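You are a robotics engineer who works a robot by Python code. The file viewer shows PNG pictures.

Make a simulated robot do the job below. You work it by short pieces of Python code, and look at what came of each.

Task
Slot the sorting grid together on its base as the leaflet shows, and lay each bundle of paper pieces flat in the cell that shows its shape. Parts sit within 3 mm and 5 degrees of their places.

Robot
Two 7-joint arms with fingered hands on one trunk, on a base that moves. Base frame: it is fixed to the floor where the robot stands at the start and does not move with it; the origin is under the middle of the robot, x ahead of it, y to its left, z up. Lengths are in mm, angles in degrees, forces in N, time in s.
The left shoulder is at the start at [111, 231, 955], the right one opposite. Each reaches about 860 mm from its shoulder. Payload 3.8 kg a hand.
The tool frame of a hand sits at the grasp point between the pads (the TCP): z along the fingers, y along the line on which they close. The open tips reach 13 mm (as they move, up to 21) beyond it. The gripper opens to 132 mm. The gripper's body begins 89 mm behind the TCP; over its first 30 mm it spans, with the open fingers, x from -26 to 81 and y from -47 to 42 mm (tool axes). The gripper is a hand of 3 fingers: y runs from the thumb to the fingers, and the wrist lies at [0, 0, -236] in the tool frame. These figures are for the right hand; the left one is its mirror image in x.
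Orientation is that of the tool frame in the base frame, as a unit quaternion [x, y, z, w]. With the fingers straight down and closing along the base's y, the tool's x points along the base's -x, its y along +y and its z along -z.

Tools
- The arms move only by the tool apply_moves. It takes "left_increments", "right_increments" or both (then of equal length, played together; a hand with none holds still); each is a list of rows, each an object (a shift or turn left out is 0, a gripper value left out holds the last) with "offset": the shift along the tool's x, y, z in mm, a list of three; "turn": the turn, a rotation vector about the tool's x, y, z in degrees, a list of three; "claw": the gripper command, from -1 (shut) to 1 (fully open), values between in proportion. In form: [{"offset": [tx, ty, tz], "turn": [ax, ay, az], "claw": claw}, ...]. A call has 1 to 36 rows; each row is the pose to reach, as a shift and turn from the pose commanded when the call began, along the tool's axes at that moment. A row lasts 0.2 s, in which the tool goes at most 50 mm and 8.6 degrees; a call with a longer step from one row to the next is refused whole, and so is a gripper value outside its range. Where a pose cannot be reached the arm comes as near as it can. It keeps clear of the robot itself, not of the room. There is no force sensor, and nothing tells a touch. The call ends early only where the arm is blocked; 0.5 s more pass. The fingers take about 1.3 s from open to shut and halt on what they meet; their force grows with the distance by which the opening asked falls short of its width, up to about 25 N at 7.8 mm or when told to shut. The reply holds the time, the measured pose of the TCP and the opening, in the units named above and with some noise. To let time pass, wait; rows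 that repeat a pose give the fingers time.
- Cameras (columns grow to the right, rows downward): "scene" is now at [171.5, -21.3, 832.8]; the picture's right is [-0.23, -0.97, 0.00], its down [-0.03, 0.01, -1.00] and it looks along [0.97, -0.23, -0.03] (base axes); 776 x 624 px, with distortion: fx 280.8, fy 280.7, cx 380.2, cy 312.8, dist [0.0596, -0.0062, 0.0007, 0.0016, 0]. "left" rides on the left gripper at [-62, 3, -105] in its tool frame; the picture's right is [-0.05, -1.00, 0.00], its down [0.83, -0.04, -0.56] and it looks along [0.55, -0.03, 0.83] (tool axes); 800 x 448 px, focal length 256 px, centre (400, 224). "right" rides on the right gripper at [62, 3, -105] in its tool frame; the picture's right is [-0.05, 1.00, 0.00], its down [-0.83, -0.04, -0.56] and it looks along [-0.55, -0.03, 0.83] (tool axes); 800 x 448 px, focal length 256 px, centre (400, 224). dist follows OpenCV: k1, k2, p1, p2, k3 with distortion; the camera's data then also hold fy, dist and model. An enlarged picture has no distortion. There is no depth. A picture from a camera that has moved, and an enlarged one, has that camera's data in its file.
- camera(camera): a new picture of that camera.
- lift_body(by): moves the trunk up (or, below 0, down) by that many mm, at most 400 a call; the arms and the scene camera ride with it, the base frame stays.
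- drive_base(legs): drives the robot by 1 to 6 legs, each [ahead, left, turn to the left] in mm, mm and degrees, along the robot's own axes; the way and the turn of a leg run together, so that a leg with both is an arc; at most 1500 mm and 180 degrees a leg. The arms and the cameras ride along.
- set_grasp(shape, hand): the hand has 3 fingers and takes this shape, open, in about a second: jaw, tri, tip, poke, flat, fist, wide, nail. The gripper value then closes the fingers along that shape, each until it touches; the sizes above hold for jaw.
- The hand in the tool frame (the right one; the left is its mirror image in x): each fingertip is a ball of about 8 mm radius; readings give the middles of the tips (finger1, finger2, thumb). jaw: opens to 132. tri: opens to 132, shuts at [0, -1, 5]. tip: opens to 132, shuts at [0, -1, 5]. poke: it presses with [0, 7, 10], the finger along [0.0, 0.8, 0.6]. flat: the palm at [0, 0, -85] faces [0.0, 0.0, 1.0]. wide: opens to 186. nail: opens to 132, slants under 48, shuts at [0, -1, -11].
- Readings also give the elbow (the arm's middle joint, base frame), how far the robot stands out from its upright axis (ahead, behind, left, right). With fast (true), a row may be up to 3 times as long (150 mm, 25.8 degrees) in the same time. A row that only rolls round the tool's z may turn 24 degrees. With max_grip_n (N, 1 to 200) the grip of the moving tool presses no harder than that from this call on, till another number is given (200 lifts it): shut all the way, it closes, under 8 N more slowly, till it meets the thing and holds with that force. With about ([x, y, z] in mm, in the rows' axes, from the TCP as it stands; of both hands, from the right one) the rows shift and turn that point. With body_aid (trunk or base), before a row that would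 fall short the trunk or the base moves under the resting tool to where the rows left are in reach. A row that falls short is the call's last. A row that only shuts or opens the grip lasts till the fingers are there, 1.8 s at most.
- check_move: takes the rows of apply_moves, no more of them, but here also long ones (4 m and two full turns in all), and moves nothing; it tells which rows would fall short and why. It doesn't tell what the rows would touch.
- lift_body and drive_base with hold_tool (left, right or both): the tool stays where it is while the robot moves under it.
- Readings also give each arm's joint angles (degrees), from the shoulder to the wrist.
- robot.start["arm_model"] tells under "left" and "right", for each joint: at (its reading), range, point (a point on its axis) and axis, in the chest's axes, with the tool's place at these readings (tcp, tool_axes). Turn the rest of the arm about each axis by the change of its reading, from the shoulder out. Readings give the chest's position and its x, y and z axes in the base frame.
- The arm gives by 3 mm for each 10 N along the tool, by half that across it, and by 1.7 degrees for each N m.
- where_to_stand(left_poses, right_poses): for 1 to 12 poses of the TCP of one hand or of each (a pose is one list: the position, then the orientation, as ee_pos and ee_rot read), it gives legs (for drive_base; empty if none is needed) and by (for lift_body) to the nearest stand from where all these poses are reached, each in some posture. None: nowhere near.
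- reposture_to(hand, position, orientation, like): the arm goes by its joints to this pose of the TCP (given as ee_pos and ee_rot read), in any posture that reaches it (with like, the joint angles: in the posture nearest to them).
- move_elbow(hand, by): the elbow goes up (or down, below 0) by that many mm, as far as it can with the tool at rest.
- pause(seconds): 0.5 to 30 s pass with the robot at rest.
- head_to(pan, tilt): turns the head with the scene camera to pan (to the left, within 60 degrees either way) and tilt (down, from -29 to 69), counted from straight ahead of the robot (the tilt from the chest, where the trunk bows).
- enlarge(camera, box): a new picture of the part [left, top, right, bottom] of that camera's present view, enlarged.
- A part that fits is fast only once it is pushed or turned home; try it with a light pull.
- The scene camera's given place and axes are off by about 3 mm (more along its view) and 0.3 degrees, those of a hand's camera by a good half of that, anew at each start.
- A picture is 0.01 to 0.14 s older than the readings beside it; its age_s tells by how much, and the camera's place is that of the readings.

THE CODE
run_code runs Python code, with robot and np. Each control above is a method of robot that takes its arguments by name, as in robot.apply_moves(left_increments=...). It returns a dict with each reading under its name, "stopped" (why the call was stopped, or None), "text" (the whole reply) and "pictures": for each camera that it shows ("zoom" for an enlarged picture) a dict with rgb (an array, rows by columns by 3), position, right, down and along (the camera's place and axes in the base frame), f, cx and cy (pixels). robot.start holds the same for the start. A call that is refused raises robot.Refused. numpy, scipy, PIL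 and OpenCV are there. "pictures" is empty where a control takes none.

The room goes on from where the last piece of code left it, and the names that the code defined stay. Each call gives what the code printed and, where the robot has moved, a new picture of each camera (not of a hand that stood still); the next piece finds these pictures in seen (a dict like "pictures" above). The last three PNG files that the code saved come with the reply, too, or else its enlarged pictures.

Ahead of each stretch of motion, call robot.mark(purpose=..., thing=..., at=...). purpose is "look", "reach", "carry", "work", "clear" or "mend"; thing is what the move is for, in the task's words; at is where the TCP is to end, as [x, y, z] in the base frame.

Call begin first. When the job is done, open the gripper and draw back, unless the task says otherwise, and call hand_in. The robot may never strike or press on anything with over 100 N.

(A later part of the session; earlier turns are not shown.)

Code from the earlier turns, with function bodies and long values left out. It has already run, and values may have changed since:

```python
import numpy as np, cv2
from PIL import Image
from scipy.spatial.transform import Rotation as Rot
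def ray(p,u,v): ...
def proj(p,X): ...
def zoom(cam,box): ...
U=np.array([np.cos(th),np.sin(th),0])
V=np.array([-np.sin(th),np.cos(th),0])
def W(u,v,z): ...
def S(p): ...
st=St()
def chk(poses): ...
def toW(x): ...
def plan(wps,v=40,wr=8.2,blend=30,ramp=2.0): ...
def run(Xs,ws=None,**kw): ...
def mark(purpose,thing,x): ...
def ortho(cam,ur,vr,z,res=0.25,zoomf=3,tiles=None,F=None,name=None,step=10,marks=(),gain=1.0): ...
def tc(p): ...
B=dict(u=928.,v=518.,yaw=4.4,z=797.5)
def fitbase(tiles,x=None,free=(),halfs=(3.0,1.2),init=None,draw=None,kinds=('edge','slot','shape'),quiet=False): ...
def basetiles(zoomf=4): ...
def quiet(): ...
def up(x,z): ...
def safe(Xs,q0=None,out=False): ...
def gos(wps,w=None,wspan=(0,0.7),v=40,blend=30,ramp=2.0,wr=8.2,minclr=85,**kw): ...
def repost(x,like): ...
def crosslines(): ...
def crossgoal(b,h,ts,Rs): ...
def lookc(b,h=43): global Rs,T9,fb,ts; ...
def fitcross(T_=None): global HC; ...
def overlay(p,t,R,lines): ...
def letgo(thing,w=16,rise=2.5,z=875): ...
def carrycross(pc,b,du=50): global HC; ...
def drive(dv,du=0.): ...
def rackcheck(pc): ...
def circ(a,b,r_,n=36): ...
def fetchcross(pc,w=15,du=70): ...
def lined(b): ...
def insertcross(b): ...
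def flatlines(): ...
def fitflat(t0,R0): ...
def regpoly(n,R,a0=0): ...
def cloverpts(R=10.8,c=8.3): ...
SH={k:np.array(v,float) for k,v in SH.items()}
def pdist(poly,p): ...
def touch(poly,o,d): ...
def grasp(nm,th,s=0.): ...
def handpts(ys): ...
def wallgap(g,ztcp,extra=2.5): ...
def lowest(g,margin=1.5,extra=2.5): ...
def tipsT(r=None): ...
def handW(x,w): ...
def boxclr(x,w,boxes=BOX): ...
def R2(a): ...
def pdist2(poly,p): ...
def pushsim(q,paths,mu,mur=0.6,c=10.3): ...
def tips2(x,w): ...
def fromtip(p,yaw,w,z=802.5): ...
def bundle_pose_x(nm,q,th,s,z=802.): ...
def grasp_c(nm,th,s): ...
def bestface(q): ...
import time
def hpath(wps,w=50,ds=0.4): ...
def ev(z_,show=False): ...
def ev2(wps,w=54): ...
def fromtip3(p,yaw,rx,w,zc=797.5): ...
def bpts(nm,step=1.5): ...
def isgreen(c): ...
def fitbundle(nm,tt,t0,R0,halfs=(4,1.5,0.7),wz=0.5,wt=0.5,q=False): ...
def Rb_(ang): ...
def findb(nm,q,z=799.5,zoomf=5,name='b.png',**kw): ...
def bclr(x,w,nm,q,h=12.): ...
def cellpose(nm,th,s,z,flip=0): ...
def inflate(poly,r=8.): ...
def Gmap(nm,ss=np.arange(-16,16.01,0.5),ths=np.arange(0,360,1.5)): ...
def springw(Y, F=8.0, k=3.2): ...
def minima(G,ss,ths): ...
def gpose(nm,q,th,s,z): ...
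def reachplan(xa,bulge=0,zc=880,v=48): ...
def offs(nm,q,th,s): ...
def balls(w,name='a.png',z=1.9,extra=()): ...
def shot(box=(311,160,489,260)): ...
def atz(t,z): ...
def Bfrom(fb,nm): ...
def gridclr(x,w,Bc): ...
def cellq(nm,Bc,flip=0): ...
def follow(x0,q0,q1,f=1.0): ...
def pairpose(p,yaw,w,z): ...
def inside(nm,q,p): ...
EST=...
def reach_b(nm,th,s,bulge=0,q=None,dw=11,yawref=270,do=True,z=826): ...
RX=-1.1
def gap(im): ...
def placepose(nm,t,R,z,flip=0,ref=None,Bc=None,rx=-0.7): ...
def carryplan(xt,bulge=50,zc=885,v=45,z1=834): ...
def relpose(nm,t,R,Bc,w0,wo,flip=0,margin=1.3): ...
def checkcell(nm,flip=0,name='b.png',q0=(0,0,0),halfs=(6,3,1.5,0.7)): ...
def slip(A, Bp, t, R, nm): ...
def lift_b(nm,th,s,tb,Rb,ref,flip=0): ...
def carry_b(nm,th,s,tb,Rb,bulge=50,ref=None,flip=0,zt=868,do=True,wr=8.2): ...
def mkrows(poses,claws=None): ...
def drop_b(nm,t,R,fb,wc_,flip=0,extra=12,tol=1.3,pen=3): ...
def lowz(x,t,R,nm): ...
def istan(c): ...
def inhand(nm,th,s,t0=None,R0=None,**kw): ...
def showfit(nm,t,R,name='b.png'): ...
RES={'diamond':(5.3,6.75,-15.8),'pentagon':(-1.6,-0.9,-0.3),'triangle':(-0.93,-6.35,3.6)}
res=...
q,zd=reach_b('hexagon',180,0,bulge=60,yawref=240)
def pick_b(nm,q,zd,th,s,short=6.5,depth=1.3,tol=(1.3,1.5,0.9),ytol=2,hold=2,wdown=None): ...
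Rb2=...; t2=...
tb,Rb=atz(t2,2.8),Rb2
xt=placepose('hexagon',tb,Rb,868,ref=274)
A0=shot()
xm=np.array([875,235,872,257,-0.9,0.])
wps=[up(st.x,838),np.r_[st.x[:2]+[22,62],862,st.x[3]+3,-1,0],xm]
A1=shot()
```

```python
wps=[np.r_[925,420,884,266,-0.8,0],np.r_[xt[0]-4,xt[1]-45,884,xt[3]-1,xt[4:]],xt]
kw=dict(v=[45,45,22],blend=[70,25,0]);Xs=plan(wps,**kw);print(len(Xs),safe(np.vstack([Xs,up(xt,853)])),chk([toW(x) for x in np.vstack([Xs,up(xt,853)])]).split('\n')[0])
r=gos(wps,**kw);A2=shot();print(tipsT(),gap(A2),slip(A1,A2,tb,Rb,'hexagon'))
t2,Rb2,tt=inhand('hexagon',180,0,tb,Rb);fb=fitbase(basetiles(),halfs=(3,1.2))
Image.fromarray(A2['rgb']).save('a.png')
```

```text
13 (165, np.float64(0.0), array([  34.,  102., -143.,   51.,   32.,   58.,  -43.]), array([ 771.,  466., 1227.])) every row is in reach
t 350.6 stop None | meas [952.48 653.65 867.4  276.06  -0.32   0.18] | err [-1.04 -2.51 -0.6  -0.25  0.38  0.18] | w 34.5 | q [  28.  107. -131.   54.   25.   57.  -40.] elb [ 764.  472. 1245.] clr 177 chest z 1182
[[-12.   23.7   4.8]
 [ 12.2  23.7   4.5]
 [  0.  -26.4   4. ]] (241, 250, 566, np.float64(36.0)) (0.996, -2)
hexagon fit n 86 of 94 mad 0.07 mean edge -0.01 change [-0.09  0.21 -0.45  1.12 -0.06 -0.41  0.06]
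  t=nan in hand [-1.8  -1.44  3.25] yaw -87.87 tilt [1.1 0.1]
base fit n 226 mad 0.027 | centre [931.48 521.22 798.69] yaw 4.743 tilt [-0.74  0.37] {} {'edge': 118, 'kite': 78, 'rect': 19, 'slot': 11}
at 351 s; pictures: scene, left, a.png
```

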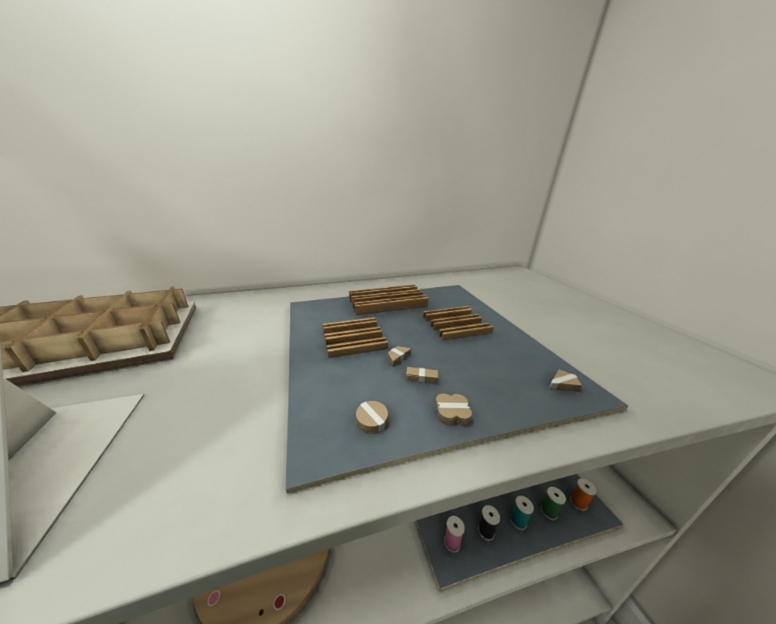

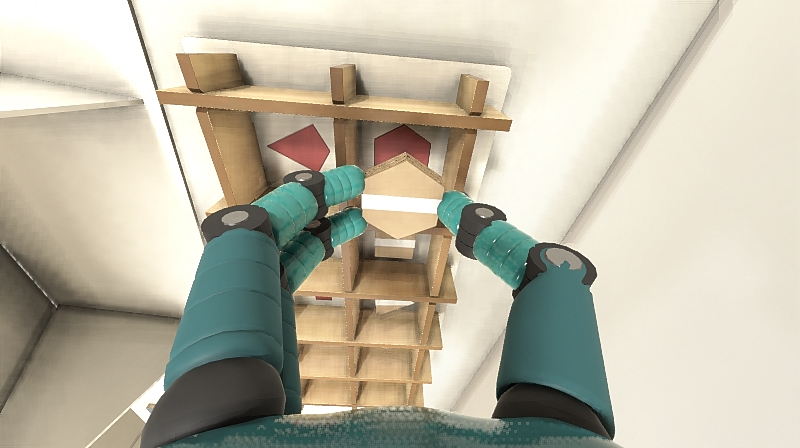

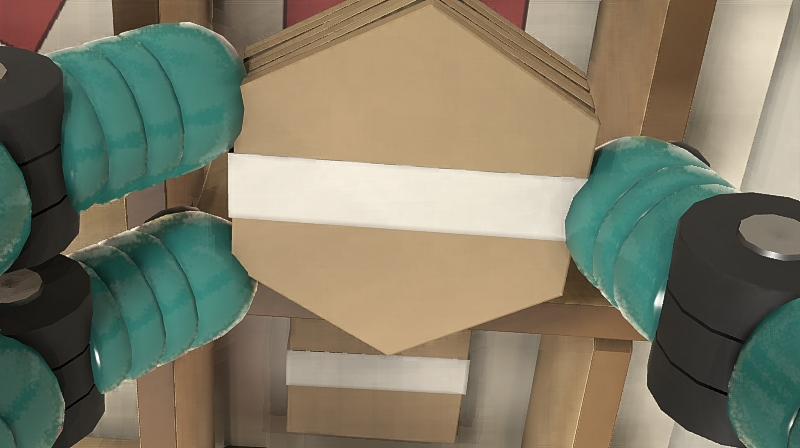

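```python
res=drop_b('hexagon',t2+[0,0.3,0],Rb2,fb,38.5,pen=3,extra=12,tol=1.5)
```

```text
release [953.32 657.54 853.63 276.87  -0.7    0.  ] drop 40.0
t 351.8 stop None | meas [952.23 655.85 852.8  276.55  -0.49   0.02] | err [-1.1  -1.69 -0.83 -0.32  0.21  0.02] | w 34.5 | q [  23.  104. -127.   52.   26.   56.  -40.] elb [ 765.  476. 1235.] clr 167 chest z 1182
base fit n 183 mad 0.021 | centre [932.32 519.83 798.86] yaw 4.778 tilt [-0.62  0.27] {} {'edge': 115, 'kite': 62, 'slot': 6}
left [ 0.75 -1.38  0.    0.04  0.    0.  ] floor z 0.008762201835907035
t 352.3 stop None | meas [953.39 655.17 852.6  276.55  -0.56   0.11] | err [-0.68 -0.99 -1.03 -0.36  0.14  0.11] | w 34.5 | q [  23.  104. -127.   52.   26.   56.  -40.] elb [ 765.  476. 1235.] clr 168 chest z 1182
t 353.4 stop None | meas [953.41 655.08 852.5  276.55  -0.56   0.11] | err [-0.66 -1.08 -1.13 -0.36  0.14  0.11] | w 49.6 | q [  23.  104. -127.   52.   26.   56.  -40.] elb [ 765.  476. 1235.] clr 167 chest z 1182
base fit n 164 mad 0.016 | centre [932.04 520.41 798.72] yaw 4.818 tilt [-0.64  0.31] {} {'edge': 111, 'kite': 34, 'slot': 15, 'trap': 4}
hexagon fit n 94 of 94 mad 0.07 mean edge -0.13 change [ 0.62 -1.94 -0.38  0.3   0.04 -1.26  0.04]
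hexagon at [955.29 656.9  809.89] angle 3.56
==> hexagon off a,b [ 0.62 -1.94] turn -1.3 top 10.8
at 353 s; pictures: scene, left, b.png
```

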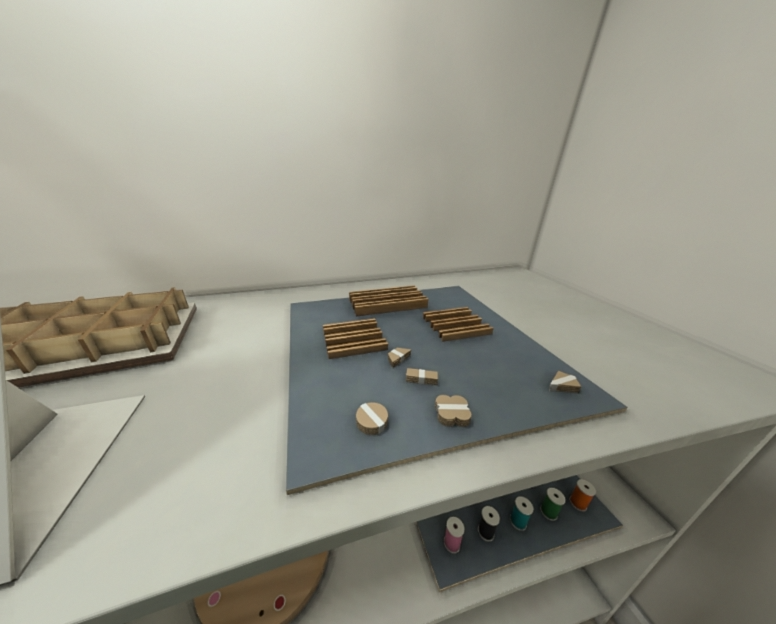

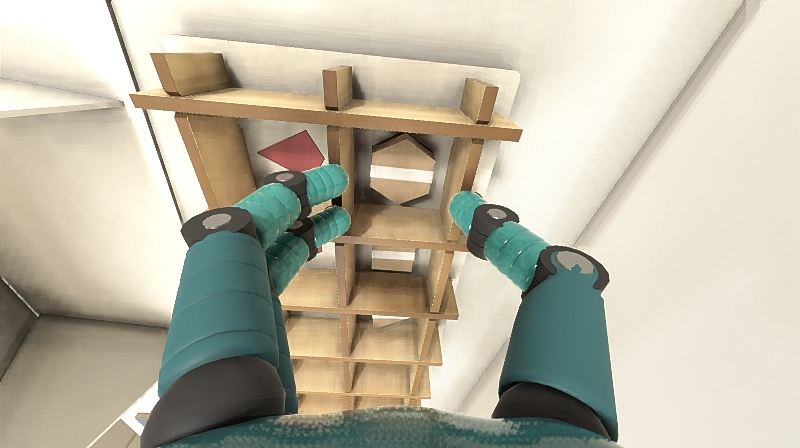

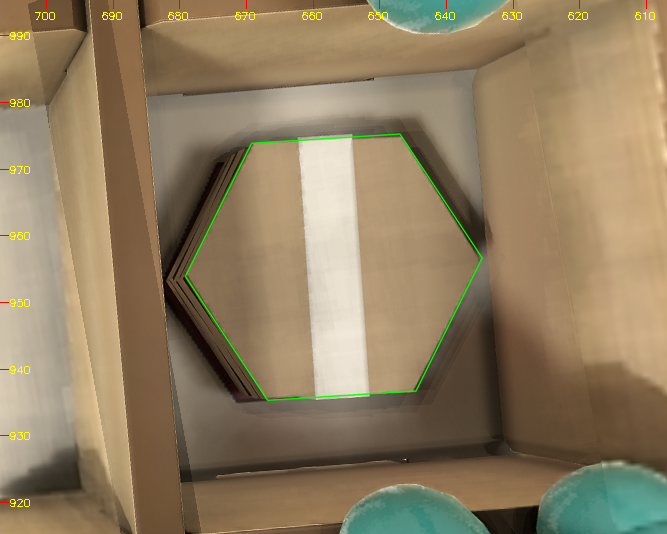

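```python
RES['hexagon']=tuple(res[0].round(1))
pr=robot.camera(camera='right')['pictures']['right'];rr=st.r
tpR=np.array(rr['right_ee_pos']);tRR=Rot.from_quat(rr['right_ee_rot']).as_matrix();print(rr['right_fingertips'],rr['right_grip_width'])
def tR_(p):
    o=dict(p);o['position']=tRR.T@(np.array(p['position'])-tpR)
    for k in('right','down','along'):o[k]=tRR.T@np.array(p[k])
    return o
tl=[tR_(pr)]+[tR_(zoom('right',b)) for b in([130,170,330,282],[130,270,330,382],[510,140,710,252],[510,240,710,352])]
print(tl[0]['position'])
for nm_,xx,yr in(('a.png',10.,(-110,-30)),('b.png',22.,(30,110))):
    F_=(np.array([xx,0,0.]),np.array([0,0,-1.]),np.array([0,-1.,0]))
    ortho('right',(-25,85),(-yr[1],-yr[0]),0,res=0.15,tiles=tl,F=F_,name=nm_)
```

```text
[[12.6, 74.4, 5.2], [-11.6, 72.9, 4.8], [-0.3, -74.7, 4.1]] 132.0
[  61.58    2.44 -104.82]
at 353 s; pictures: a.png, b.png
```

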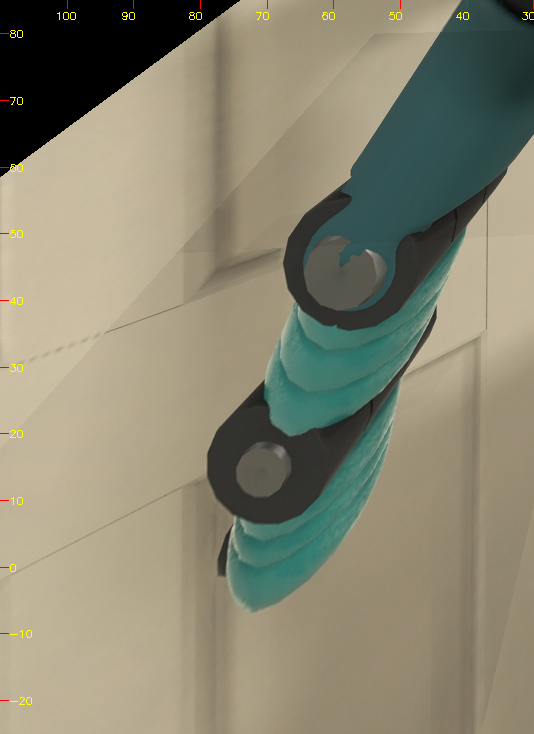

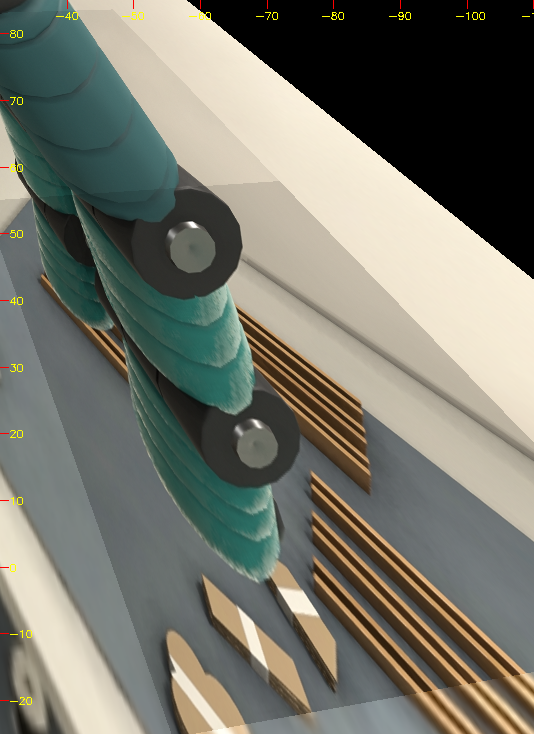

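```python
def vsim(poly,q,p0,p1,mu,c,n=None,r=7.8):
    """many pushes at once: q (N,3 rad), ball from p0 to p1 (N,2)"""
    q=np.array(q,float).copy();N=len(q);A=poly;Ed=np.roll(poly,-1,0)-A;L2=(Ed*Ed).sum(1)
    n=n or int(np.linalg.norm(p1-p0,axis=1).max()/0.35)+1;dp=(p1-p0)/n;ar=np.arange(N)
    for k in range(n):
        p=p0+dp*k;cs,sn=np.cos(q[:,2]),np.sin(q[:,2]);rot=lambda v:np.c_[cs*v[:,0]+sn*v[:,1],-sn*v[:,0]+cs*v[:,1]]
        pl=rot(p-q[:,:2]);vl=rot(dp)
        t=np.clip(((pl[:,None]-A)*Ed).sum(2)/L2,0,1);C=A+Ed*t[...,None];D=np.linalg.norm(C-pl[:,None],axis=2);j=D.argmin(1);C=C[ar,j];D=D[ar,j]
        nn=(C-pl)/np.maximum(D,1e-6)[:,None];tt_=np.c_[-nn[:,1],nn[:,0]]
        vn=(vl*nn).sum(1)-(D-r);fr=np.clip(vn/np.maximum((vl*nn).sum(1),1e-9),0,1);vt=(vl*tt_).sum(1)*fr;act=vn>0
        rn=C[:,0]*nn[:,1]-C[:,1]*nn[:,0];rt=C[:,0]*tt_[:,1]-C[:,1]*tt_[:,0];c2=np.broadcast_to(c,(N,))**2
        Mnn=1+rn*rn/c2;Mtt=1+rt*rt/c2;Mnt=rn*rt/c2;det=Mnn*Mtt-Mnt**2
        fn=(Mtt*vn-Mnt*vt)/det;ft=(Mnn*vt-Mnt*vn)/det;sl=np.abs(ft)>mu*fn;sg=np.sign(ft)
        fs=vn/np.maximum(Mnn+Mnt*sg*mu,0.2);fn=np.where(sl,fs,fn)*act;ft=np.where(sl,fs*sg*mu,ft)*act
        d=nn*fn[:,None]+tt_*ft[:,None];q[:,0]+=cs*d[:,0]-sn*d[:,1];q[:,1]+=sn*d[:,0]+cs*d[:,1];q[:,2]+=(rn*fn+rt*ft)/c2
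    return q
path=np.array([(882.5,-139.5),(886.3,-160),(889.5,-175),(907,-197)])
for c in(10,14,17,20):
    row=[]
    for mu in(0.4,0.7,1.0):
        for du in(-0.7,0.7):
            qq=np.array([[882.8,-173.2,np.radians(-5)]])
            for a,b in zip(path[:-1],path[1:]):qq=vsim(SH['diamond'],qq,a[None]+[du,0],b[None]+[du,0],mu,c,r=7.3)
            row.append((mu,np.r_[qq[0,:2],np.degrees(qq[0,2])].round().astype(int).tolist()))
    print(c,row)
quiet()
```

```text
10 [(0.4, [882, -201, -102]), (0.4, [881, -201, -97]), (0.7, [880, -203, -94]), (0.7, [878, -204, -82]), (1.0, [878, -204, -87]), (1.0, [878, -204, -83])]
14 [(0.4, [887, -208, -89]), (0.4, [882, -208, -79]), (0.7, [882, -209, -79]), (0.7, [881, -209, -77]), (1.0, [882, -209, -79]), (1.0, [882, -209, -78])]
17 [(0.4, [890, -212, -78]), (0.4, [883, -213, -69]), (0.7, [884, -213, -70]), (0.7, [884, -212, -70]), (1.0, [885, -212, -71]), (1.0, [885, -212, -71])]
20 [(0.4, [891, -215, -66]), (0.4, [886, -216, -62]), (0.7, [887, -215, -62]), (0.7, [887, -215, -63]), (1.0, [887, -215, -63]), (1.0, [887, -215, -63])]
at 353 s; pictures: z.png
```

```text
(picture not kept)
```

```python
def ballstart(poly,q,ang,gapd=1.8):
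    """ball centre outside the bundle in the direction ang from its middle; also the inward normal"""
    N=len(q);A=poly;Ed=np.roll(poly,-1,0)-A;L2=(Ed*Ed).sum(1);al=ang-q[:,2];d=np.c_[np.cos(al),np.sin(al)];lo=np.full(N,13.);hi=np.full(N,40.);ar=np.arange(N)
    hull=poly.astype(np.float32)
    for _ in range(10):
        m=(lo+hi)/2;pl=d*m[:,None];t=np.clip(((pl[:,None]-A)*Ed).sum(2)/L2,0,1);C=A+Ed*t[...,None];D=np.linalg.norm(C-pl[:,None],axis=2)
        ins=((Ed[:,0]*(pl[:,None,1]-A[:,1])-Ed[:,1]*(pl[:,None,0]-A[:,0]))>0).all(1);near=ins|(D.min(1)<8+gapd);lo=np.where(near,m,lo);hi=np.where(near,hi,m)
    j=D.argmin(1);nn=C[ar,j]-pl;return q[:,:2]+np.c_[np.cos(ang),np.sin(ang)]*m[:,None],np.arctan2(nn[:,1],nn[:,0])+q[:,2]
def ccw(p):return p if (p[:,0]*np.roll(p[:,1],-1)-p[:,1]*np.roll(p[:,0],-1)).sum()>0 else p[::-1]
def wallpen(poly,q):
    cs,sn=np.cos(q[:,2:3]),np.sin(q[:,2:3]);X=q[:,:1]+cs*poly[:,0]-sn*poly[:,1];Y=q[:,1:2]+sn*poly[:,0]+cs*poly[:,1];return np.maximum(np.maximum(np.abs(X),np.abs(Y)).max(1)-30.7,0)
def seqcost(nm,q0,Zs,lim,c,gapd=1.8,out=False,K=((1,0.8,0,0),(0.8,0.6,0.5,-0.5),(1.2,1.0,-0.5,0.5),(1,0.8,0.5,0.5),(1,0.8,-0.5,-0.5))):
    poly=ccw(SH[nm]);N=len(Zs);tot=np.zeros(N);log=[]
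    for kc,mu,e0,e1 in K:
        q=np.tile(np.r_[q0[:2],np.radians(q0[2])],(N,1));pen=np.zeros(N)
        for k in range(Zs.shape[1]//3):
            p0,an=ballstart(poly,q,Zs[:,3*k],gapd);dr=an+np.clip(Zs[:,3*k+1],-0.75,0.75);p1=p0+np.c_[np.cos(dr),np.sin(dr)]*(np.clip(Zs[:,3*k+2],0,16)+gapd)[:,None]
            for p in(p0,p1):pen+=np.maximum(np.maximum(lim[0]-p,p-lim[1]),0).sum(1)
            q=vsim(poly,q,p0+[e0,e1],p1+[e0,e1],mu,c*kc,n=24);pen+=wallpen(poly,q)
            if out and not e0:log.append((p0[0].round(1),p1[0].round(1),np.r_[q[0,:2],np.degrees(q[0,2])].round(1)))
        tot+=(np.hypot(q[:,0],q[:,1])/3)**2+(np.degrees(q[:,2])/5)**2+3*pen
    return (tot/len(K),log) if out else tot/len(K)
def planpush(nm,q0,k,lim,c,gapd=1.8,seed=0,top=1,n0=3000):
    rg=np.random.default_rng(seed);Zs=np.hstack([np.c_[rg.uniform(-np.pi,np.pi,n0),rg.uniform(-0.7,0.7,n0),rg.uniform(0,12,n0)] for _ in range(k)])
    f=seqcost(nm,q0,Zs,lim,c,gapd,K=((1,0.8,0,0),));Zs=Zs[np.argsort(f)[:60]];f=seqcost(nm,q0,Zs,lim,c,gapd)
    for it in range(10):
        Zn=np.repeat(Zs,8,0)+rg.normal(0,1,(len(Zs)*8,3*k))*np.tile([0.12,0.15,1.2],k)*0.8**it;fn=seqcost(nm,q0,Zn,lim,c,gapd).reshape(-1,8);j=fn.argmin(1);b=fn.min(1)<f
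        Zs[b]=Zn.reshape(len(Zs),8,-1)[np.arange(len(Zs)),j][b];f[b]=fn.min(1)[b]
        if it==4:o=np.argsort(f)[:20];Zs,f=Zs[o],f[o]
    o=np.argsort(f);res_=[]
    for i in o[:top]:
        ff,log=seqcost(nm,q0,Zs[i:i+1],lim,c,gapd,out=True);print(nm,k,'cost %.2f'%ff[0],[tuple(np.round(a,1).tolist() for a in l) for l in log]);res_.append(log)
    return res_[0]
LIM1=(np.array([-20.8,-20.3]),np.array([18.,20.3]));LIM2=(np.array([-20.3,-18.]),np.array([20.3,20.3]))
t0=time.time()
planpush('triangle',np.array(RES['triangle']),1,LIM1,23);planpush('triangle',np.array(RES['triangle']),2,LIM1,23,top=3)
planpush('diamond',np.array(RES['diamond']),2,LIM1,18,top=2);planpush('diamond',np.array(RES['diamond']),2,LIM2,18,top=2);planpush('diamond',np.array(RES['diamond']),3,LIM1,18,top=2,n0=8000)
print(time.time()-t0)
```

```text
triangle 1 cost 4.71 [([18.0, -20.6], [16.7, -15.2], [-2.0, -3.8, 6.8])]
triangle 2 cost 3.90 [([18.0, -20.6], [15.9, -9.2], [-3.4, 0.6, 12.9]), ([12.0, 19.2], [16.2, 10.4], [-2.1, -3.5, 5.3])]
triangle 2 cost 4.88 [([18.1, -20.5], [15.9, -9.5], [-3.4, 0.3, 12.6]), ([16.1, 17.6], [17.1, 11.0], [-3.3, -2.4, 7.3])]
triangle 2 cost 4.94 [([18.0, -20.5], [15.6, -14.7], [-2.9, -3.2, 7.1]), ([9.7, 15.6], [8.0, 14.9], [-2.9, -3.2, 7.1])]
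diamond 2 cost 4.94 [([17.7, -11.6], [15.1, -9.6], [4.5, 7.6, -16.6]), ([-14.3, 19.9], [-14.1, 7.0], [5.8, 1.4, -2.6])]
diamond 2 cost 5.59 [([-13.4, 19.1], [-13.1, 6.3], [6.7, 0.5, -2.1]), ([-8.0, -18.4], [-6.6, -17.2], [6.7, 0.5, -2.1])]
diamond 2 cost 4.79 [([20.0, -9.4], [17.2, -7.5], [4.3, 7.6, -16.4]), ([-14.6, 19.7], [-14.2, 7.7], [5.6, 1.7, -3.2])]
diamond 2 cost 5.47 [([19.3, -10.0], [18.1, -7.7], [5.0, 7.3, -15.6]), ([-14.0, 19.3], [-13.4, 6.9], [6.4, 1.2, -2.2])]
diamond 3 cost 5.53 [([-13.6, 18.8], [-13.3, 6.4], [6.6, 0.8, -2.5]), ([-8.1, 18.4], [-6.3, 18.7], [6.6, 0.8, -2.5]), ([-8.2, 18.2], [-7.5, 16.5], [6.6, 0.8, -2.5])]
diamond 3 cost 5.57 [([-14.3, -4.9], [-12.9, -3.8], [5.3, 6.8, -15.8]), ([-13.4, 19.0], [-13.1, 6.6], [6.7, 0.7, -2.5]), ([-16.9, 3.0], [-15.4, 3.9], [6.7, 0.7, -2.5])]
17.99660086631775
at 353 s; pictures: none, as the robot has not moved
```

```python
LIM1=(np.array([-22.,-22.]),np.array([19.2,22.]));LIM2=(np.array([-22.,-22.]),np.array([22.,21.2]))
t0=time.time()
planpush('triangle',np.array(RES['triangle']),1,LIM1,23,gapd=0.8);planpush('triangle',np.array(RES['triangle']),2,LIM1,23,gapd=0.8,top=3,n0=8000)
planpush('diamond',np.array(RES['diamond']),2,LIM1,18,gapd=0.8,top=2,n0=8000);planpush('diamond',np.array(RES['diamond']),2,LIM2,18,gapd=0.8,top=3,n0=8000);planpush('diamond',np.array(RES['diamond']),3,LIM2,18,gapd=0.8,top=2,n0=12000)
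print(time.time()-t0)
```

```text
triangle 1 cost 2.18 [([-21.9, -11.9], [-17.4, -7.0], [2.9, -3.1, 0.9])]
triangle 2 cost 0.08 [([-21.9, -11.2], [-17.2, -6.9], [3.1, -3.4, 1.1]), ([14.3, -21.5], [10.3, -17.3], [0.0, 0.2, 0.1])]
triangle 2 cost 0.08 [([-22.0, -11.0], [-16.1, -6.9], [4.1, -3.3, 1.4]), ([17.0, -20.4], [11.8, -16.6], [0.0, 0.1, 0.0])]
triangle 2 cost 0.08 [([-21.8, -13.4], [-16.9, -9.1], [3.2, -3.2, 2.0]), ([14.1, -21.6], [9.8, -17.7], [0.0, 0.1, 0.3])]
diamond 2 cost 2.60 [([18.3, -9.7], [13.2, -8.6], [2.2, 8.0, -20.2]), ([-15.2, 20.7], [-15.7, 7.5], [3.5, 0.5, -4.4])]
diamond 2 cost 4.16 [([-12.0, 19.0], [-11.8, 7.7], [6.9, -0.0, -2.8]), ([19.2, 21.5], [13.4, 21.2], [4.4, -0.7, 4.6])]
diamond 2 cost 0.48 [([-10.4, 20.6], [-10.2, 14.2], [6.1, 2.9, -9.7]), ([21.8, 20.3], [12.9, 18.2], [0.8, -0.2, 0.5])]
diamond 2 cost 0.49 [([-12.8, 18.3], [-12.6, 11.6], [6.0, 3.1, -8.3]), ([21.6, 20.2], [13.0, 16.1], [0.2, -1.5, 0.1])]
diamond 2 cost 0.51 [([-11.4, 19.5], [-11.3, 12.7], [6.1, 2.8, -8.6]), ([21.8, 19.8], [13.4, 18.1], [1.0, 0.2, 0.9])]
diamond 3 cost 0.23 [([-10.7, 20.3], [-10.5, 12.6], [6.3, 1.9, -7.9]), ([21.4, 20.0], [17.5, 11.6], [2.7, -4.6, -7.8]), ([21.4, -14.5], [18.3, -7.8], [-0.3, -0.4, -0.9])]
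diamond 3 cost 0.30 [([-13.8, 17.3], [-13.5, 9.5], [6.1, 2.7, -6.6]), ([21.5, 19.4], [14.8, 19.9], [2.4, 2.2, 1.6]), ([18.5, 15.9], [16.1, 11.8], [0.5, -0.7, 0.1])]
20.349148750305176
at 353 s; pictures: none, as the robot has not moved
```

```python
TH=np.array([0,-74.8,4.2])
def widepts():
    P=[]
    for x_,tip,dj,mj in((0,(-74.8,4.2),(-71.5,-13.5),(-58.5,-44)),(-12,(74,5),(70,-14),(60,-46)),(12,(74,5),(70,-14),(60,-46))):
        for a,b,r0,r1 in((tip,dj,8,8),(dj,mj,8.2,9)):
            for t in np.linspace(0,1,9):P.append((x_,a[0]+(b[0]-a[0])*t,a[1]+(b[1]-a[1])*t,r0+(r1-r0)*t))
        for xx in(-4.5,4.5):
            for an in np.arange(0,6.28,0.785):P.append((x_+xx,dj[0]+4.2*np.cos(an),dj[1]+4.2*np.sin(an),4.5))
        P.append((x_,tip[0]+np.sign(tip[0])*6,tip[1]+2,3))
    return np.array(P)
WP=widepts()
def wideclr(x,Bc,part=slice(None)):
    p,R=toW(x);Q=p+WP[part,:3]@R.T;Q=np.c_[Q@U,Q@V,Q[:,2]];ab=(Q[:,:2]-[Bc['u'],Bc['v']])@R2(np.radians(Bc['yaw']));h=np.maximum(Q[:,2]-Bc['z']-40,0)
    dl=np.hypot(np.maximum(np.abs(ab[:,:1]-np.array([-68,0,68])).min(1)-3,0),np.maximum(np.abs(ab[:,1])-189,0))
    dc=np.hypot(np.maximum(np.abs(ab[:,1:]-np.array([-170,-102,-34,34,102,170])).min(1)-3,0),np.maximum(np.abs(ab[:,0])-89,0))
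    return round(float((np.hypot(np.minimum(dl,dc),h)-WP[part,3]).min()),1)
def thumbat(nm,ab,h,Bc,yaw=274.7,rx=-19,ry=0,th=None):
    c=cellq(nm,Bc);p=np.r_[c[:2]+R2(np.radians(Bc['yaw']))@np.array(ab,float),Bc['z']+h];x=np.array([0,0,0,yaw,rx,ry],float);x[:3]=p-S(toW(x)[1]@(TH if th is None else th));return x
B.update(u=931.8,v=519.8,z=799.0,yaw=4.7)
xa=thumbat('triangle',(-21.8,-12.5),53,B);print(xa,[wideclr(thumbat('triangle',(-21.8,-12.5),h,B),B) for h in(40,30,20,10)],[wideclr(thumbat('triangle',(14.2,-21.5),h,B),B) for h in(40,30,20,10)],wideclr(thumbat('triangle',(14.2,-21.5),10,B,ry=3),B),wideclr(thumbat('triangle',(14.2,-21.5),10,B,ry=-3),B))
wps=[up(st.x,876)+[-3,-5,0,0,0,0],np.r_[(st.x[:2]+xa[:2])/2,893,275,-10,0],up(xa,xa[2]+10)+[3,8,0,0,0,0],xa]
Xs=plan(wps,v=[12,30,30,10],blend=[10,30,8,0]);print(len(Xs),safe(Xs),[wideclr(x,B) for x in Xs],chk([toW(x) for x in Xs]).split('\n')[0])
```

```text
[875.86 502.66 880.32 274.7  -19.     0.  ] [1.2, 1.2, 1.2, 1.2] [1.5, 1.5, 0.5, 0.5] 1.2 -0.6
11 (170, np.float64(0.0), array([  34.,  120., -101.,   81.,  -25.,   60.,   -0.]), array([ 739.,  477., 1310.])) [11.0, 16.2, 26.0, 25.7, 27.4, 27.3, 23.5, 24.2, 15.5, 9.7, 7.9] every row is in reach
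at 353 s; pictures: scene
```

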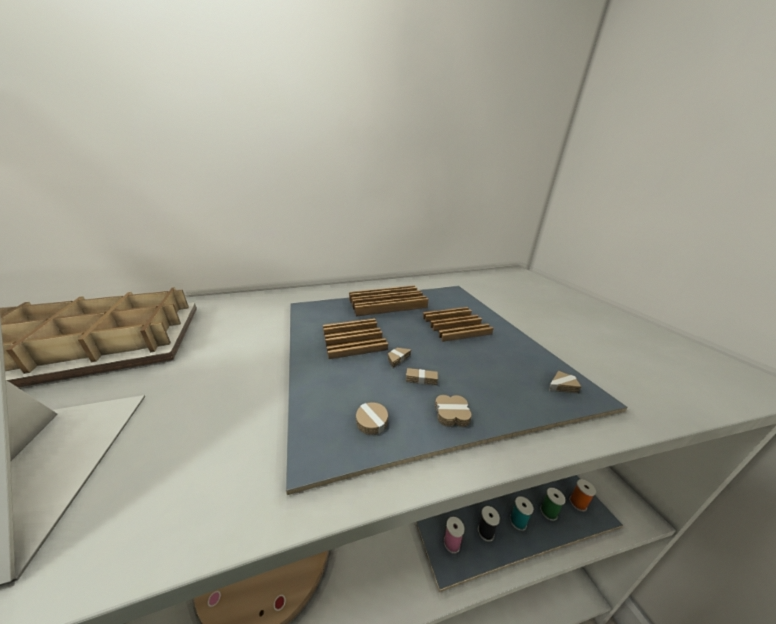

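```python
xa=thumbat('triangle',(-16,-11),53,B,ry=2);xb=thumbat('triangle',(-17,-12),24,B,ry=2)
wps=[up(st.x,876)+[-3,-5,0,0,0,0],np.r_[(st.x[:2]+xa[:2])/2,893,275,-10,1],up(xa,xa[2]+10)+[3,8,0,0,0,0],xa,xb]
Xs=plan(wps,v=[12,30,30,12,10],blend=[10,30,8,3,0]);t=np.arange(1,len(Xs)+1)/len(Xs);ws=st.w+(132-st.w)*np.clip((t-0.15)/0.45,0,1)
print(len(Xs),safe(Xs),[wideclr(x,B) for x in Xs]);assert 'every row' in chk([toW(x) for x in Xs])
mark('mend','triangle bundle',xb);r=run(Xs,list(ws));print(tipsT())
def lookcell(nm,q0,name='b.png',halfs=(4,2,1.2,0.7)):
    fb=fitbase(basetiles(),halfs=(4,2.5,1.2));Bc=Bfrom(fb,nm);c=cellq(nm,Bc)
    q,z=findb(nm,np.r_[c[:2]+R2(np.radians(Bc['yaw']))@np.array(q0[:2]),c[2]+q0[2]],z=Bc['z']+11.1,name=name,wz=2,wt=2,halfs=halfs)
    d=np.r_[(q[:2]-c[:2])@R2(np.radians(Bc['yaw'])),q[2]-c[2]];tp,tR=toW(st.x);tip=S(tp+tR@TH)
    print('==>',nm,'off',d.round(2),'| thumb',((tip[:2]-c[:2])@R2(np.radians(Bc['yaw']))).round(1),'h %.1f'%(tip[2]-Bc['z']));return d,Bc
d,Bc=lookcell('triangle',RES['triangle'])
def thumbpic(name='a.png',th=None):
    base=robot.camera(camera='left')['pictures']['left'];c=tc(base);th=TH if th is None else th;uv=proj(c,th)[0];A=zoom('left',[uv[0]-70,uv[1]-39,uv[0]+70,uv[1]+39]);c=tc(A)
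    dd=th-c['position'];L=np.linalg.norm(dd);dd/=L;e1=np.cross(dd,[0,1,0]);e1/=np.linalg.norm(e1);e2=np.cross(dd,e1);an=np.linspace(0,6.283,60)
    P=c['position']+L*(dd+np.tan(np.arcsin(8/L))*(np.outer(np.cos(an),e1)+np.outer(np.sin(an),e2)));im=A['rgb'].copy()
    cv2.polylines(im,[np.round(proj(c,P)*16).astype(np.int32)],True,(255,0,255),1,cv2.LINE_AA,4);Image.fromarray(im).save(name)
thumbpic()
```

```text
13 (170, np.float64(0.0), array([  35.,  115., -106.,   77.,  -19.,   58.,   -5.]), array([ 752.,  473., 1288.])) [11.1, 16.8, 27.6, 26.1, 27.4, 26.9, 21.6, 22.4, 12.2, 7.1, 6.3, 6.1, 6.0]
t 356.3 stop None | meas [879.59 502.98 851.   275.06 -18.72   1.85] | err [-0.97 -1.14 -0.32  0.36  0.28 -0.15] | w 131.3 | q [ 27. 116. -99.  78. -16.  57.  -7.] elb [ 757.  470. 1290.] clr 180 chest z 1180
[[-12.2  73.1   5.7]
 [ 11.8  73.8   5.4]
 [  0.8 -75.1   3.6]]
base fit n 217 mad 0.023 | centre [931.27 519.84 798.43] yaw 4.469 tilt [-0.14  0.32] {} {'circle': 17, 'edge': 56, 'rect': 82, 'trap': 47, 'tri': 15}
triangle fit n 60 of 85 mad 0.12 mean edge -0.09 change [ 0.2   0.25 -0.02  0.02  0.03 -0.46  0.03]
triangle at [964.9  516.35 809.43] angle 7.61
==> triangle off [-0.75 -6.09  3.14] | thumb [-16.4 -12. ] h 24.6
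at 356 s; pictures: scene, left, b.png, a.png
```

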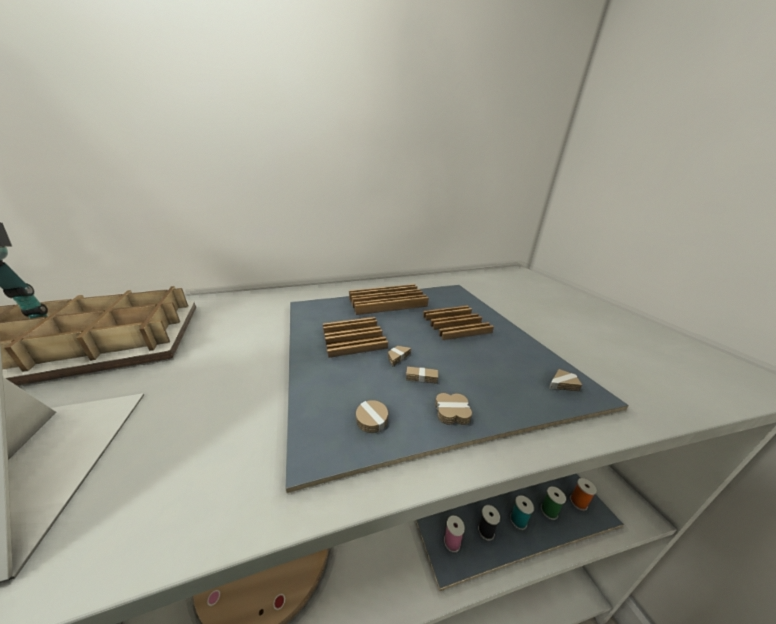

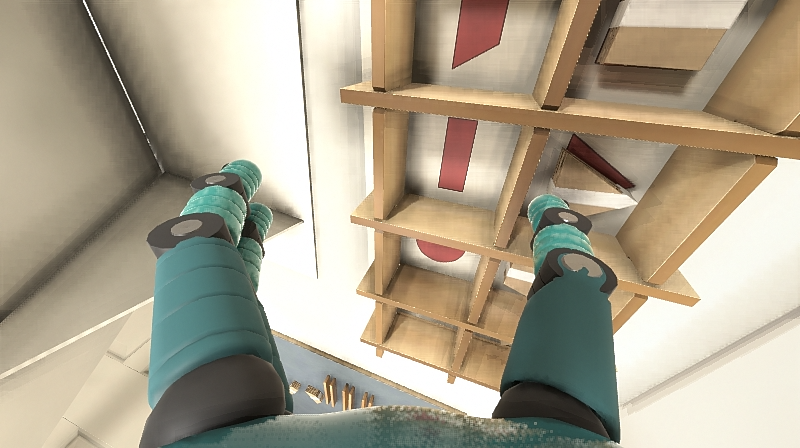

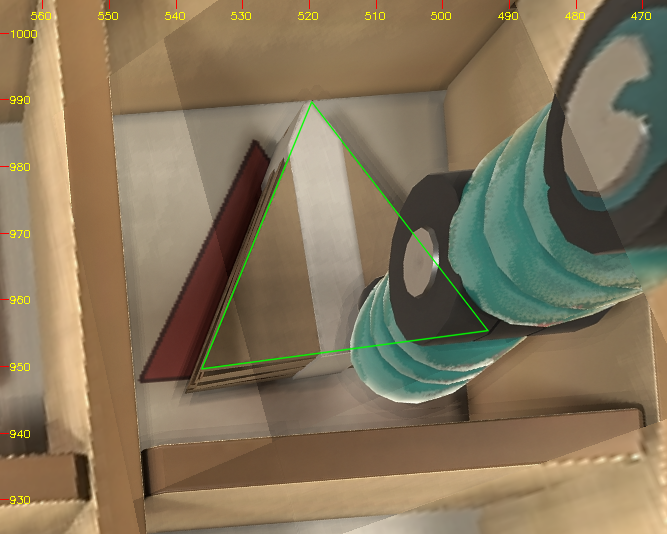

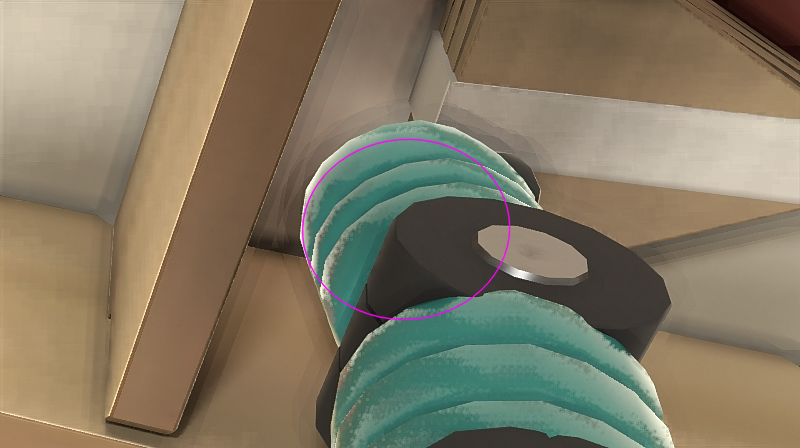

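```python
base=robot.camera(camera='left')['pictures']['left'];uv=proj(tc(base),TH)[0];A=zoom('left',[uv[0]-70,uv[1]-39,uv[0]+70,uv[1]+39]);c=tc(A)
for px in((500,153),(525,163),(540,185),(537,200),(415,121),(470,134)):
    o_,d_=ray(c,*px);print(px,[((o_+d_*(xx-o_[0])/d_[0])-TH).round(1)[1:].tolist() for xx in(0,-3,-5)])
sc=robot.camera(camera='scene')['pictures']['scene']
pr=robot.camera(camera='right')['pictures']['right'];uv=proj(tR_(pr),np.array([0,-75,4.]))[0]
Image.fromarray(zoom('right',[uv[0]-66,uv[1]-25,uv[0]+66,uv[1]+49])['rgb']).save('a.png')
tp,tR=toW(st.x);uv=proj(sc,tp+tR@np.array([0,74,0.]))[0];print(uv)
```

```text
(500, 153) [[-17.4, 15.9], [-13.0, 9.9], [-10.0, 5.9]]
(525, 163) [[-18.9, 14.0], [-14.3, 8.1], [-11.3, 4.2]]
(540, 185) [[-17.9, 9.6], [-13.4, 3.9], [-10.4, 0.1]]
(537, 200) [[-15.9, 6.6], [-11.5, 1.0], [-8.6, -2.7]]
(415, 121) [[-12.0, 22.3], [-7.8, 16.0], [-5.0, 11.8]]
(470, 134) [[-16.4, 19.9], [-12.0, 13.7], [-9.1, 9.5]]
[-64.75 346.77]
at 356 s; pictures: a.png
```

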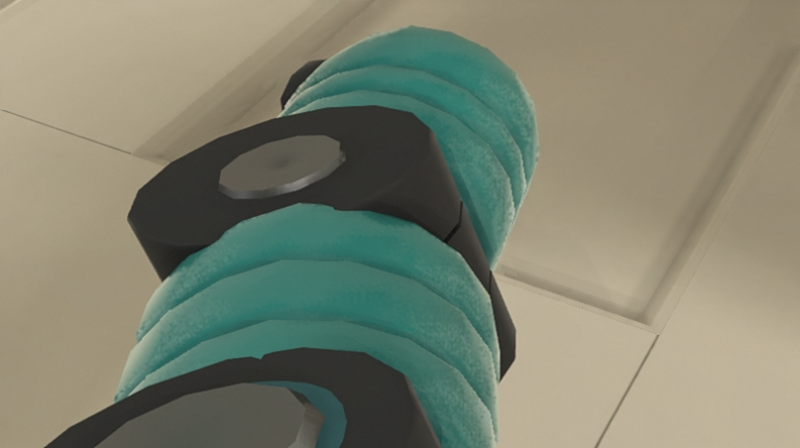

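```python
def T(nm,ab,h,**k):return thumbat(nm,ab,h,Bc,**k)
k=dict(yaw=274.5,rx=-25,ry=1)
p0=(-22.2,-9.5);p1=(-17.0,-6.0)
wps=[T('triangle',p0,23.5,**k),T('triangle',p0,15,**k)]
Xa=plan(wps,v=[5,4],blend=[1.5,0],wr=4,ramp=1.0);s0=st.x.copy();st.x=wps[-1].copy()
Xb=plan([T('triangle',p1,15,**k)],v=2.2,ramp=1.0);st.x=Xb[-1].copy()
pm=(-1,-15)
Xc=plan([T('triangle',(-19,-7.5),17,**k),T('triangle',(-17,-9),24.5,**k),T('triangle',(12,-17.5),24.5,yaw=274.5,rx=-18.5,ry=3)],v=[3,6,10],blend=[1,4,0],ramp=1.0);st.x=s0
Xs=np.vstack([Xa,Xb,Xb[-1:],Xc]);print(len(Xa),len(Xb),len(Xc),[wideclr(x,Bc) for x in Xs],safe(Xs));assert 'every row' in chk([toW(x) for x in Xs])
r=run(Xs)
d,Bc=lookcell('triangle',(3,-5,1.5))
```

```text
5 4 6 [5.0, 1.6, 0.8, 0.8, 0.8, 1.7, 3.4, 5.1, 6.0, 6.0, 5.1, 4.7, 9.6, 9.4, 6.6, 5.2] (180, np.float64(0.0), array([ 27., 112., -98.,  69., -15.,  63.,  -8.]), array([ 762.,  464., 1269.]))
t 360.0 stop None | meas [907.21 499.91 850.2  274.67 -18.33   3.03] | err [-1.83 -1.44 -0.35  0.17  0.17  0.03] | w 131.3 | q [ 27. 112. -98.  69. -15.  62.  -8.] elb [ 761.  463. 1268.] clr 185 chest z 1180
base fit n 180 mad 0.014 | centre [931.47 520.09 798.88] yaw 4.644 tilt [-0.35  0.15] {} {'circle': 18, 'edge': 2, 'rect': 79, 'trap': 39, 'tri': 42}
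triangle fit n 77 of 85 mad 0.05 mean edge -0.00 change [ 0.84 -0.62  0.   -0.    0.01  1.17  0.04]
triangle at [969.66 517.57 809.78] angle 7.32
==> triangle off [ 3.86 -5.6   2.67] | thumb [ 11.7 -17.9] h 24.2
at 360 s; pictures: scene, left, b.png
```

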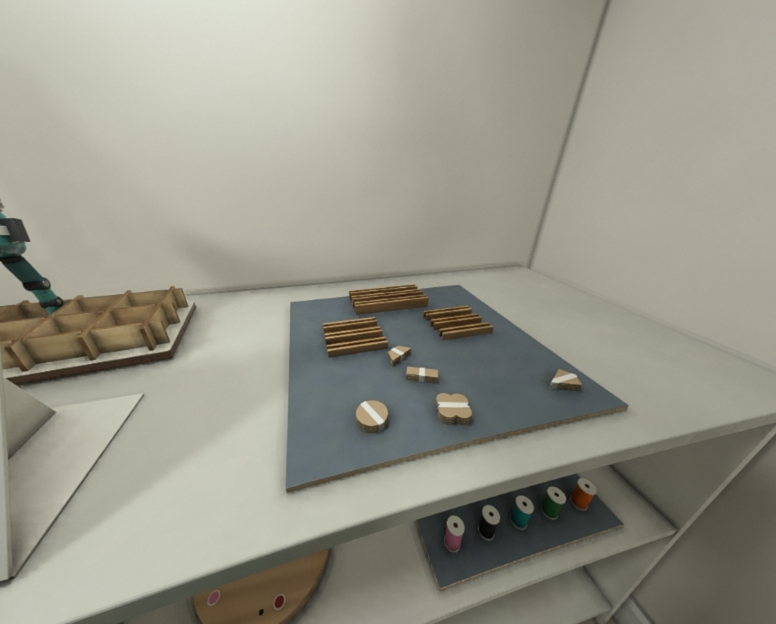

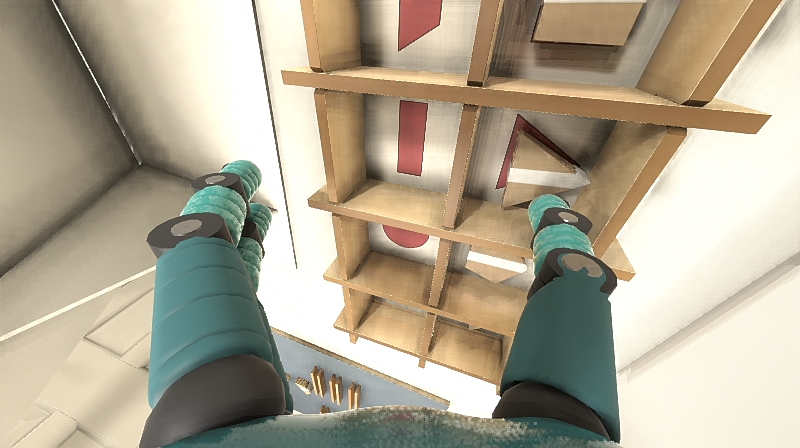

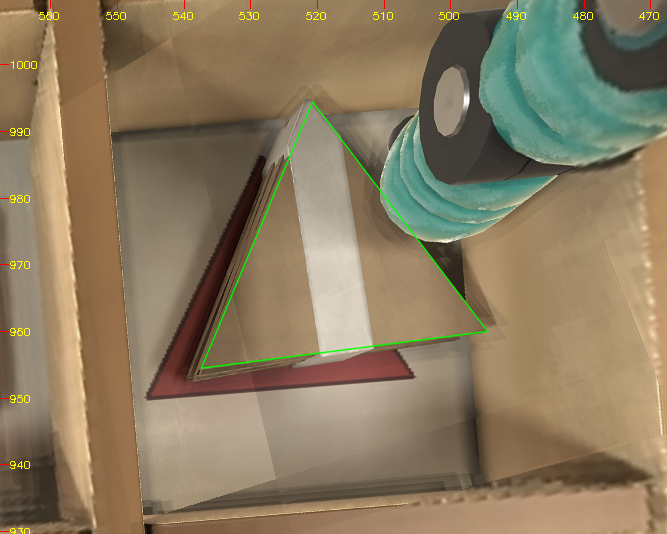

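```python
k=dict(yaw=274.5,rx=-18.5,ry=3)
p0=np.array([17.8,-21.7]);dr=np.array([np.cos(np.radians(138)),np.sin(np.radians(138))]);p1=p0+dr*7.7
print(vsim(ccw(SH['triangle']),np.array([[d[0],d[1],np.radians(d[2])]]),p0[None],p1[None],0.8,23)*[1,1,57.3])
def pushrows(nm,p0,p1,k,back=2.0,h=10.3,end=None,kend=None):
    u_=(p1-p0)/np.linalg.norm(p1-p0);s0=st.x.copy()
    Xa=plan([T(nm,p0,23.5,**k),T(nm,p0,h,**k)],v=[6,5],blend=[1.5,0],wr=5,ramp=1.0);st.x=Xa[-1].copy()
    Xb=plan([T(nm,p1,h,**k)],v=2.6,ramp=1.0);st.x=Xb[-1].copy()
    w2=[T(nm,p1-u_*back,h+2,**k),T(nm,p1-u_*back,24.5,**k)]+([] if end is None else [T(nm,end,24.5,**(kend or k))])
    Xc=plan(w2,v=[3,7,10][:len(w2)],blend=[1,4,0][:len(w2)],ramp=1.0);st.x=s0
    Xs=np.vstack([Xa,Xb,Xb[-1:],Xc]);print(len(Xa),len(Xb),len(Xc),[wideclr(x,Bc) for x in Xs],safe(Xs));assert 'every row' in chk([toW(x) for x in Xs]);return Xs
Xs=pushrows('triangle',p0,p1,k)
r=run(Xs)
d,Bc=lookcell('triangle',(-1,-1,2.5))
```

```text
[[-1.21 -0.93  2.34]]
5 4 4 [3.4, 1.0, 1.0, 1.0, 1.0, 1.9, 3.6, 5.3, 6.2, 6.2, 5.6, 4.8, 4.8, 4.8] (179, np.float64(0.0), array([ 27., 112., -98.,  68., -15.,  63.,  -8.]), array([ 763.,  463., 1267.]))
t 363.0 stop None | meas [910.22 501.16 851.5  274.74 -18.24   2.94] | err [-0.65 -0.33  0.63  0.24  0.26 -0.06] | w 131.3 | q [ 26. 112. -97.  69. -15.  62.  -8.] elb [ 762.  462. 1269.] clr 185 chest z 1180
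base fit n 167 mad 0.017 | centre [931.63 519.81 798.98] yaw 4.642 tilt [-0.58  0.36] {} {'circle': 18, 'edge': 26, 'rect': 84, 'trap': 39}
triangle fit n 78 of 85 mad 0.09 mean edge -0.02 change [-0.26  2.11 -0.02  0.01  0.02 -0.6   0.04]
triangle at [964.08 523.55 809.72] angle 6.54
==> triangle off [-1.35  1.1   1.9 ] | thumb [ 13.4 -17.6] h 24.5
at 363 s; pictures: scene, b.png
```

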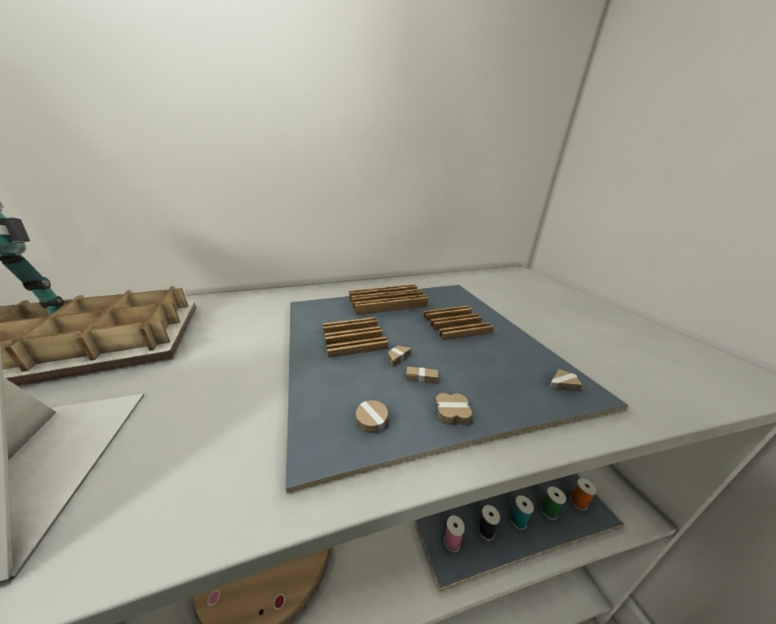

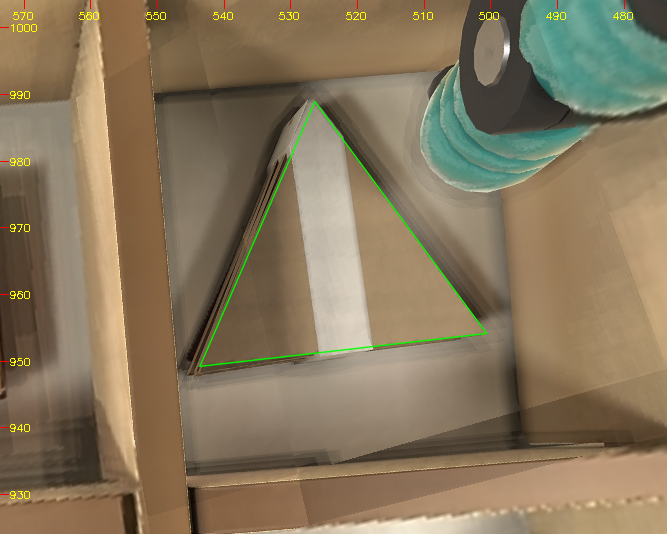

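```python
RES['triangle']=tuple(d.round(1))
kd=dict(yaw=364.5,rx=-13,ry=0)
def thumbpath(keys,**kw):
    """plan in the thumb's place and the hand's angles, then turn that into TCP poses"""
    def t_(x):return np.r_[S(toW(x)[0]+toW(x)[1]@TH),x[3:]]
    s0=st.x.copy();st.x=t_(s0);Ts=plan([t_(x) for x in keys],**kw);st.x=s0
    return np.array([np.r_[t[:3]-S(toW(t)[1]@TH),t[3:]] for t in Ts])
B.update(u=931.5,v=519.9,z=798.9,yaw=4.62)
keys=[thumbat('triangle',(10,-15),56,B,yaw=280,rx=-18.5,ry=2),thumbat('diamond',(-9,14),56,B,yaw=357,rx=-14),thumbat('diamond',(-10,14),24,B,**kd)]
Xs=thumbpath(keys,v=[13,28,12],blend=[8,8,0],wr=8.0);print(len(Xs),safe(Xs),[wideclr(x,B) for x in Xs],np.linalg.norm(np.diff(Xs[:,:3],axis=0),axis=1).max())
assert 'every row' in chk([toW(x) for x in Xs]) and min(wideclr(x,B) for x in Xs)>3.5
mark('mend','diamond bundle',Xs[-1]);r=run(Xs)
d,Bc=lookcell('diamond',RES['diamond'])
```

```text
17 (187, np.float64(0.0), array([ 23., 113., -72.,  85., -29.,  37., 106.]), array([ 763.,  454., 1280.])) [5.4, 6.4, 9.7, 10.3, 8.0, 9.1, 15.1, 23.6, 21.1, 13.1, 8.3, 8.1, 11.2, 9.2, 8.6, 8.2, 7.7] 19.624333651345058
t 366.8 stop None | meas [967.38 326.9  843.6  364.29 -13.12   0.07] | err [-3.51 -1.61 -0.22 -0.21 -0.12  0.07] | w 131.3 | q [ 19. 114. -69.  86. -28.  36. 105.] elb [ 762.  453. 1283.] clr 186 chest z 1180
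base fit n 151 mad 0.04 | centre [932.8  519.04 798.47] yaw 4.648 tilt [-0.57 -0.06] {} {'circle': 21, 'clover0': 12, 'clover1': 12, 'clover2': 12, 'clover3': 12, 'diamond': 32, 'edge': 46, 'slot': 4}
diamond fit n 24 of 74 mad 0.05 mean edge -0.01 change [ 0.29  0.25 -0.   -0.01  0.01  1.59 -0.22]
diamond at [982.78 393.59 809.36] angle -9.56
==> diamond off [  5.65   6.91 -14.21] | thumb [-11.3  15. ] h 24.6
at 367 s; pictures: scene, left, b.png
```

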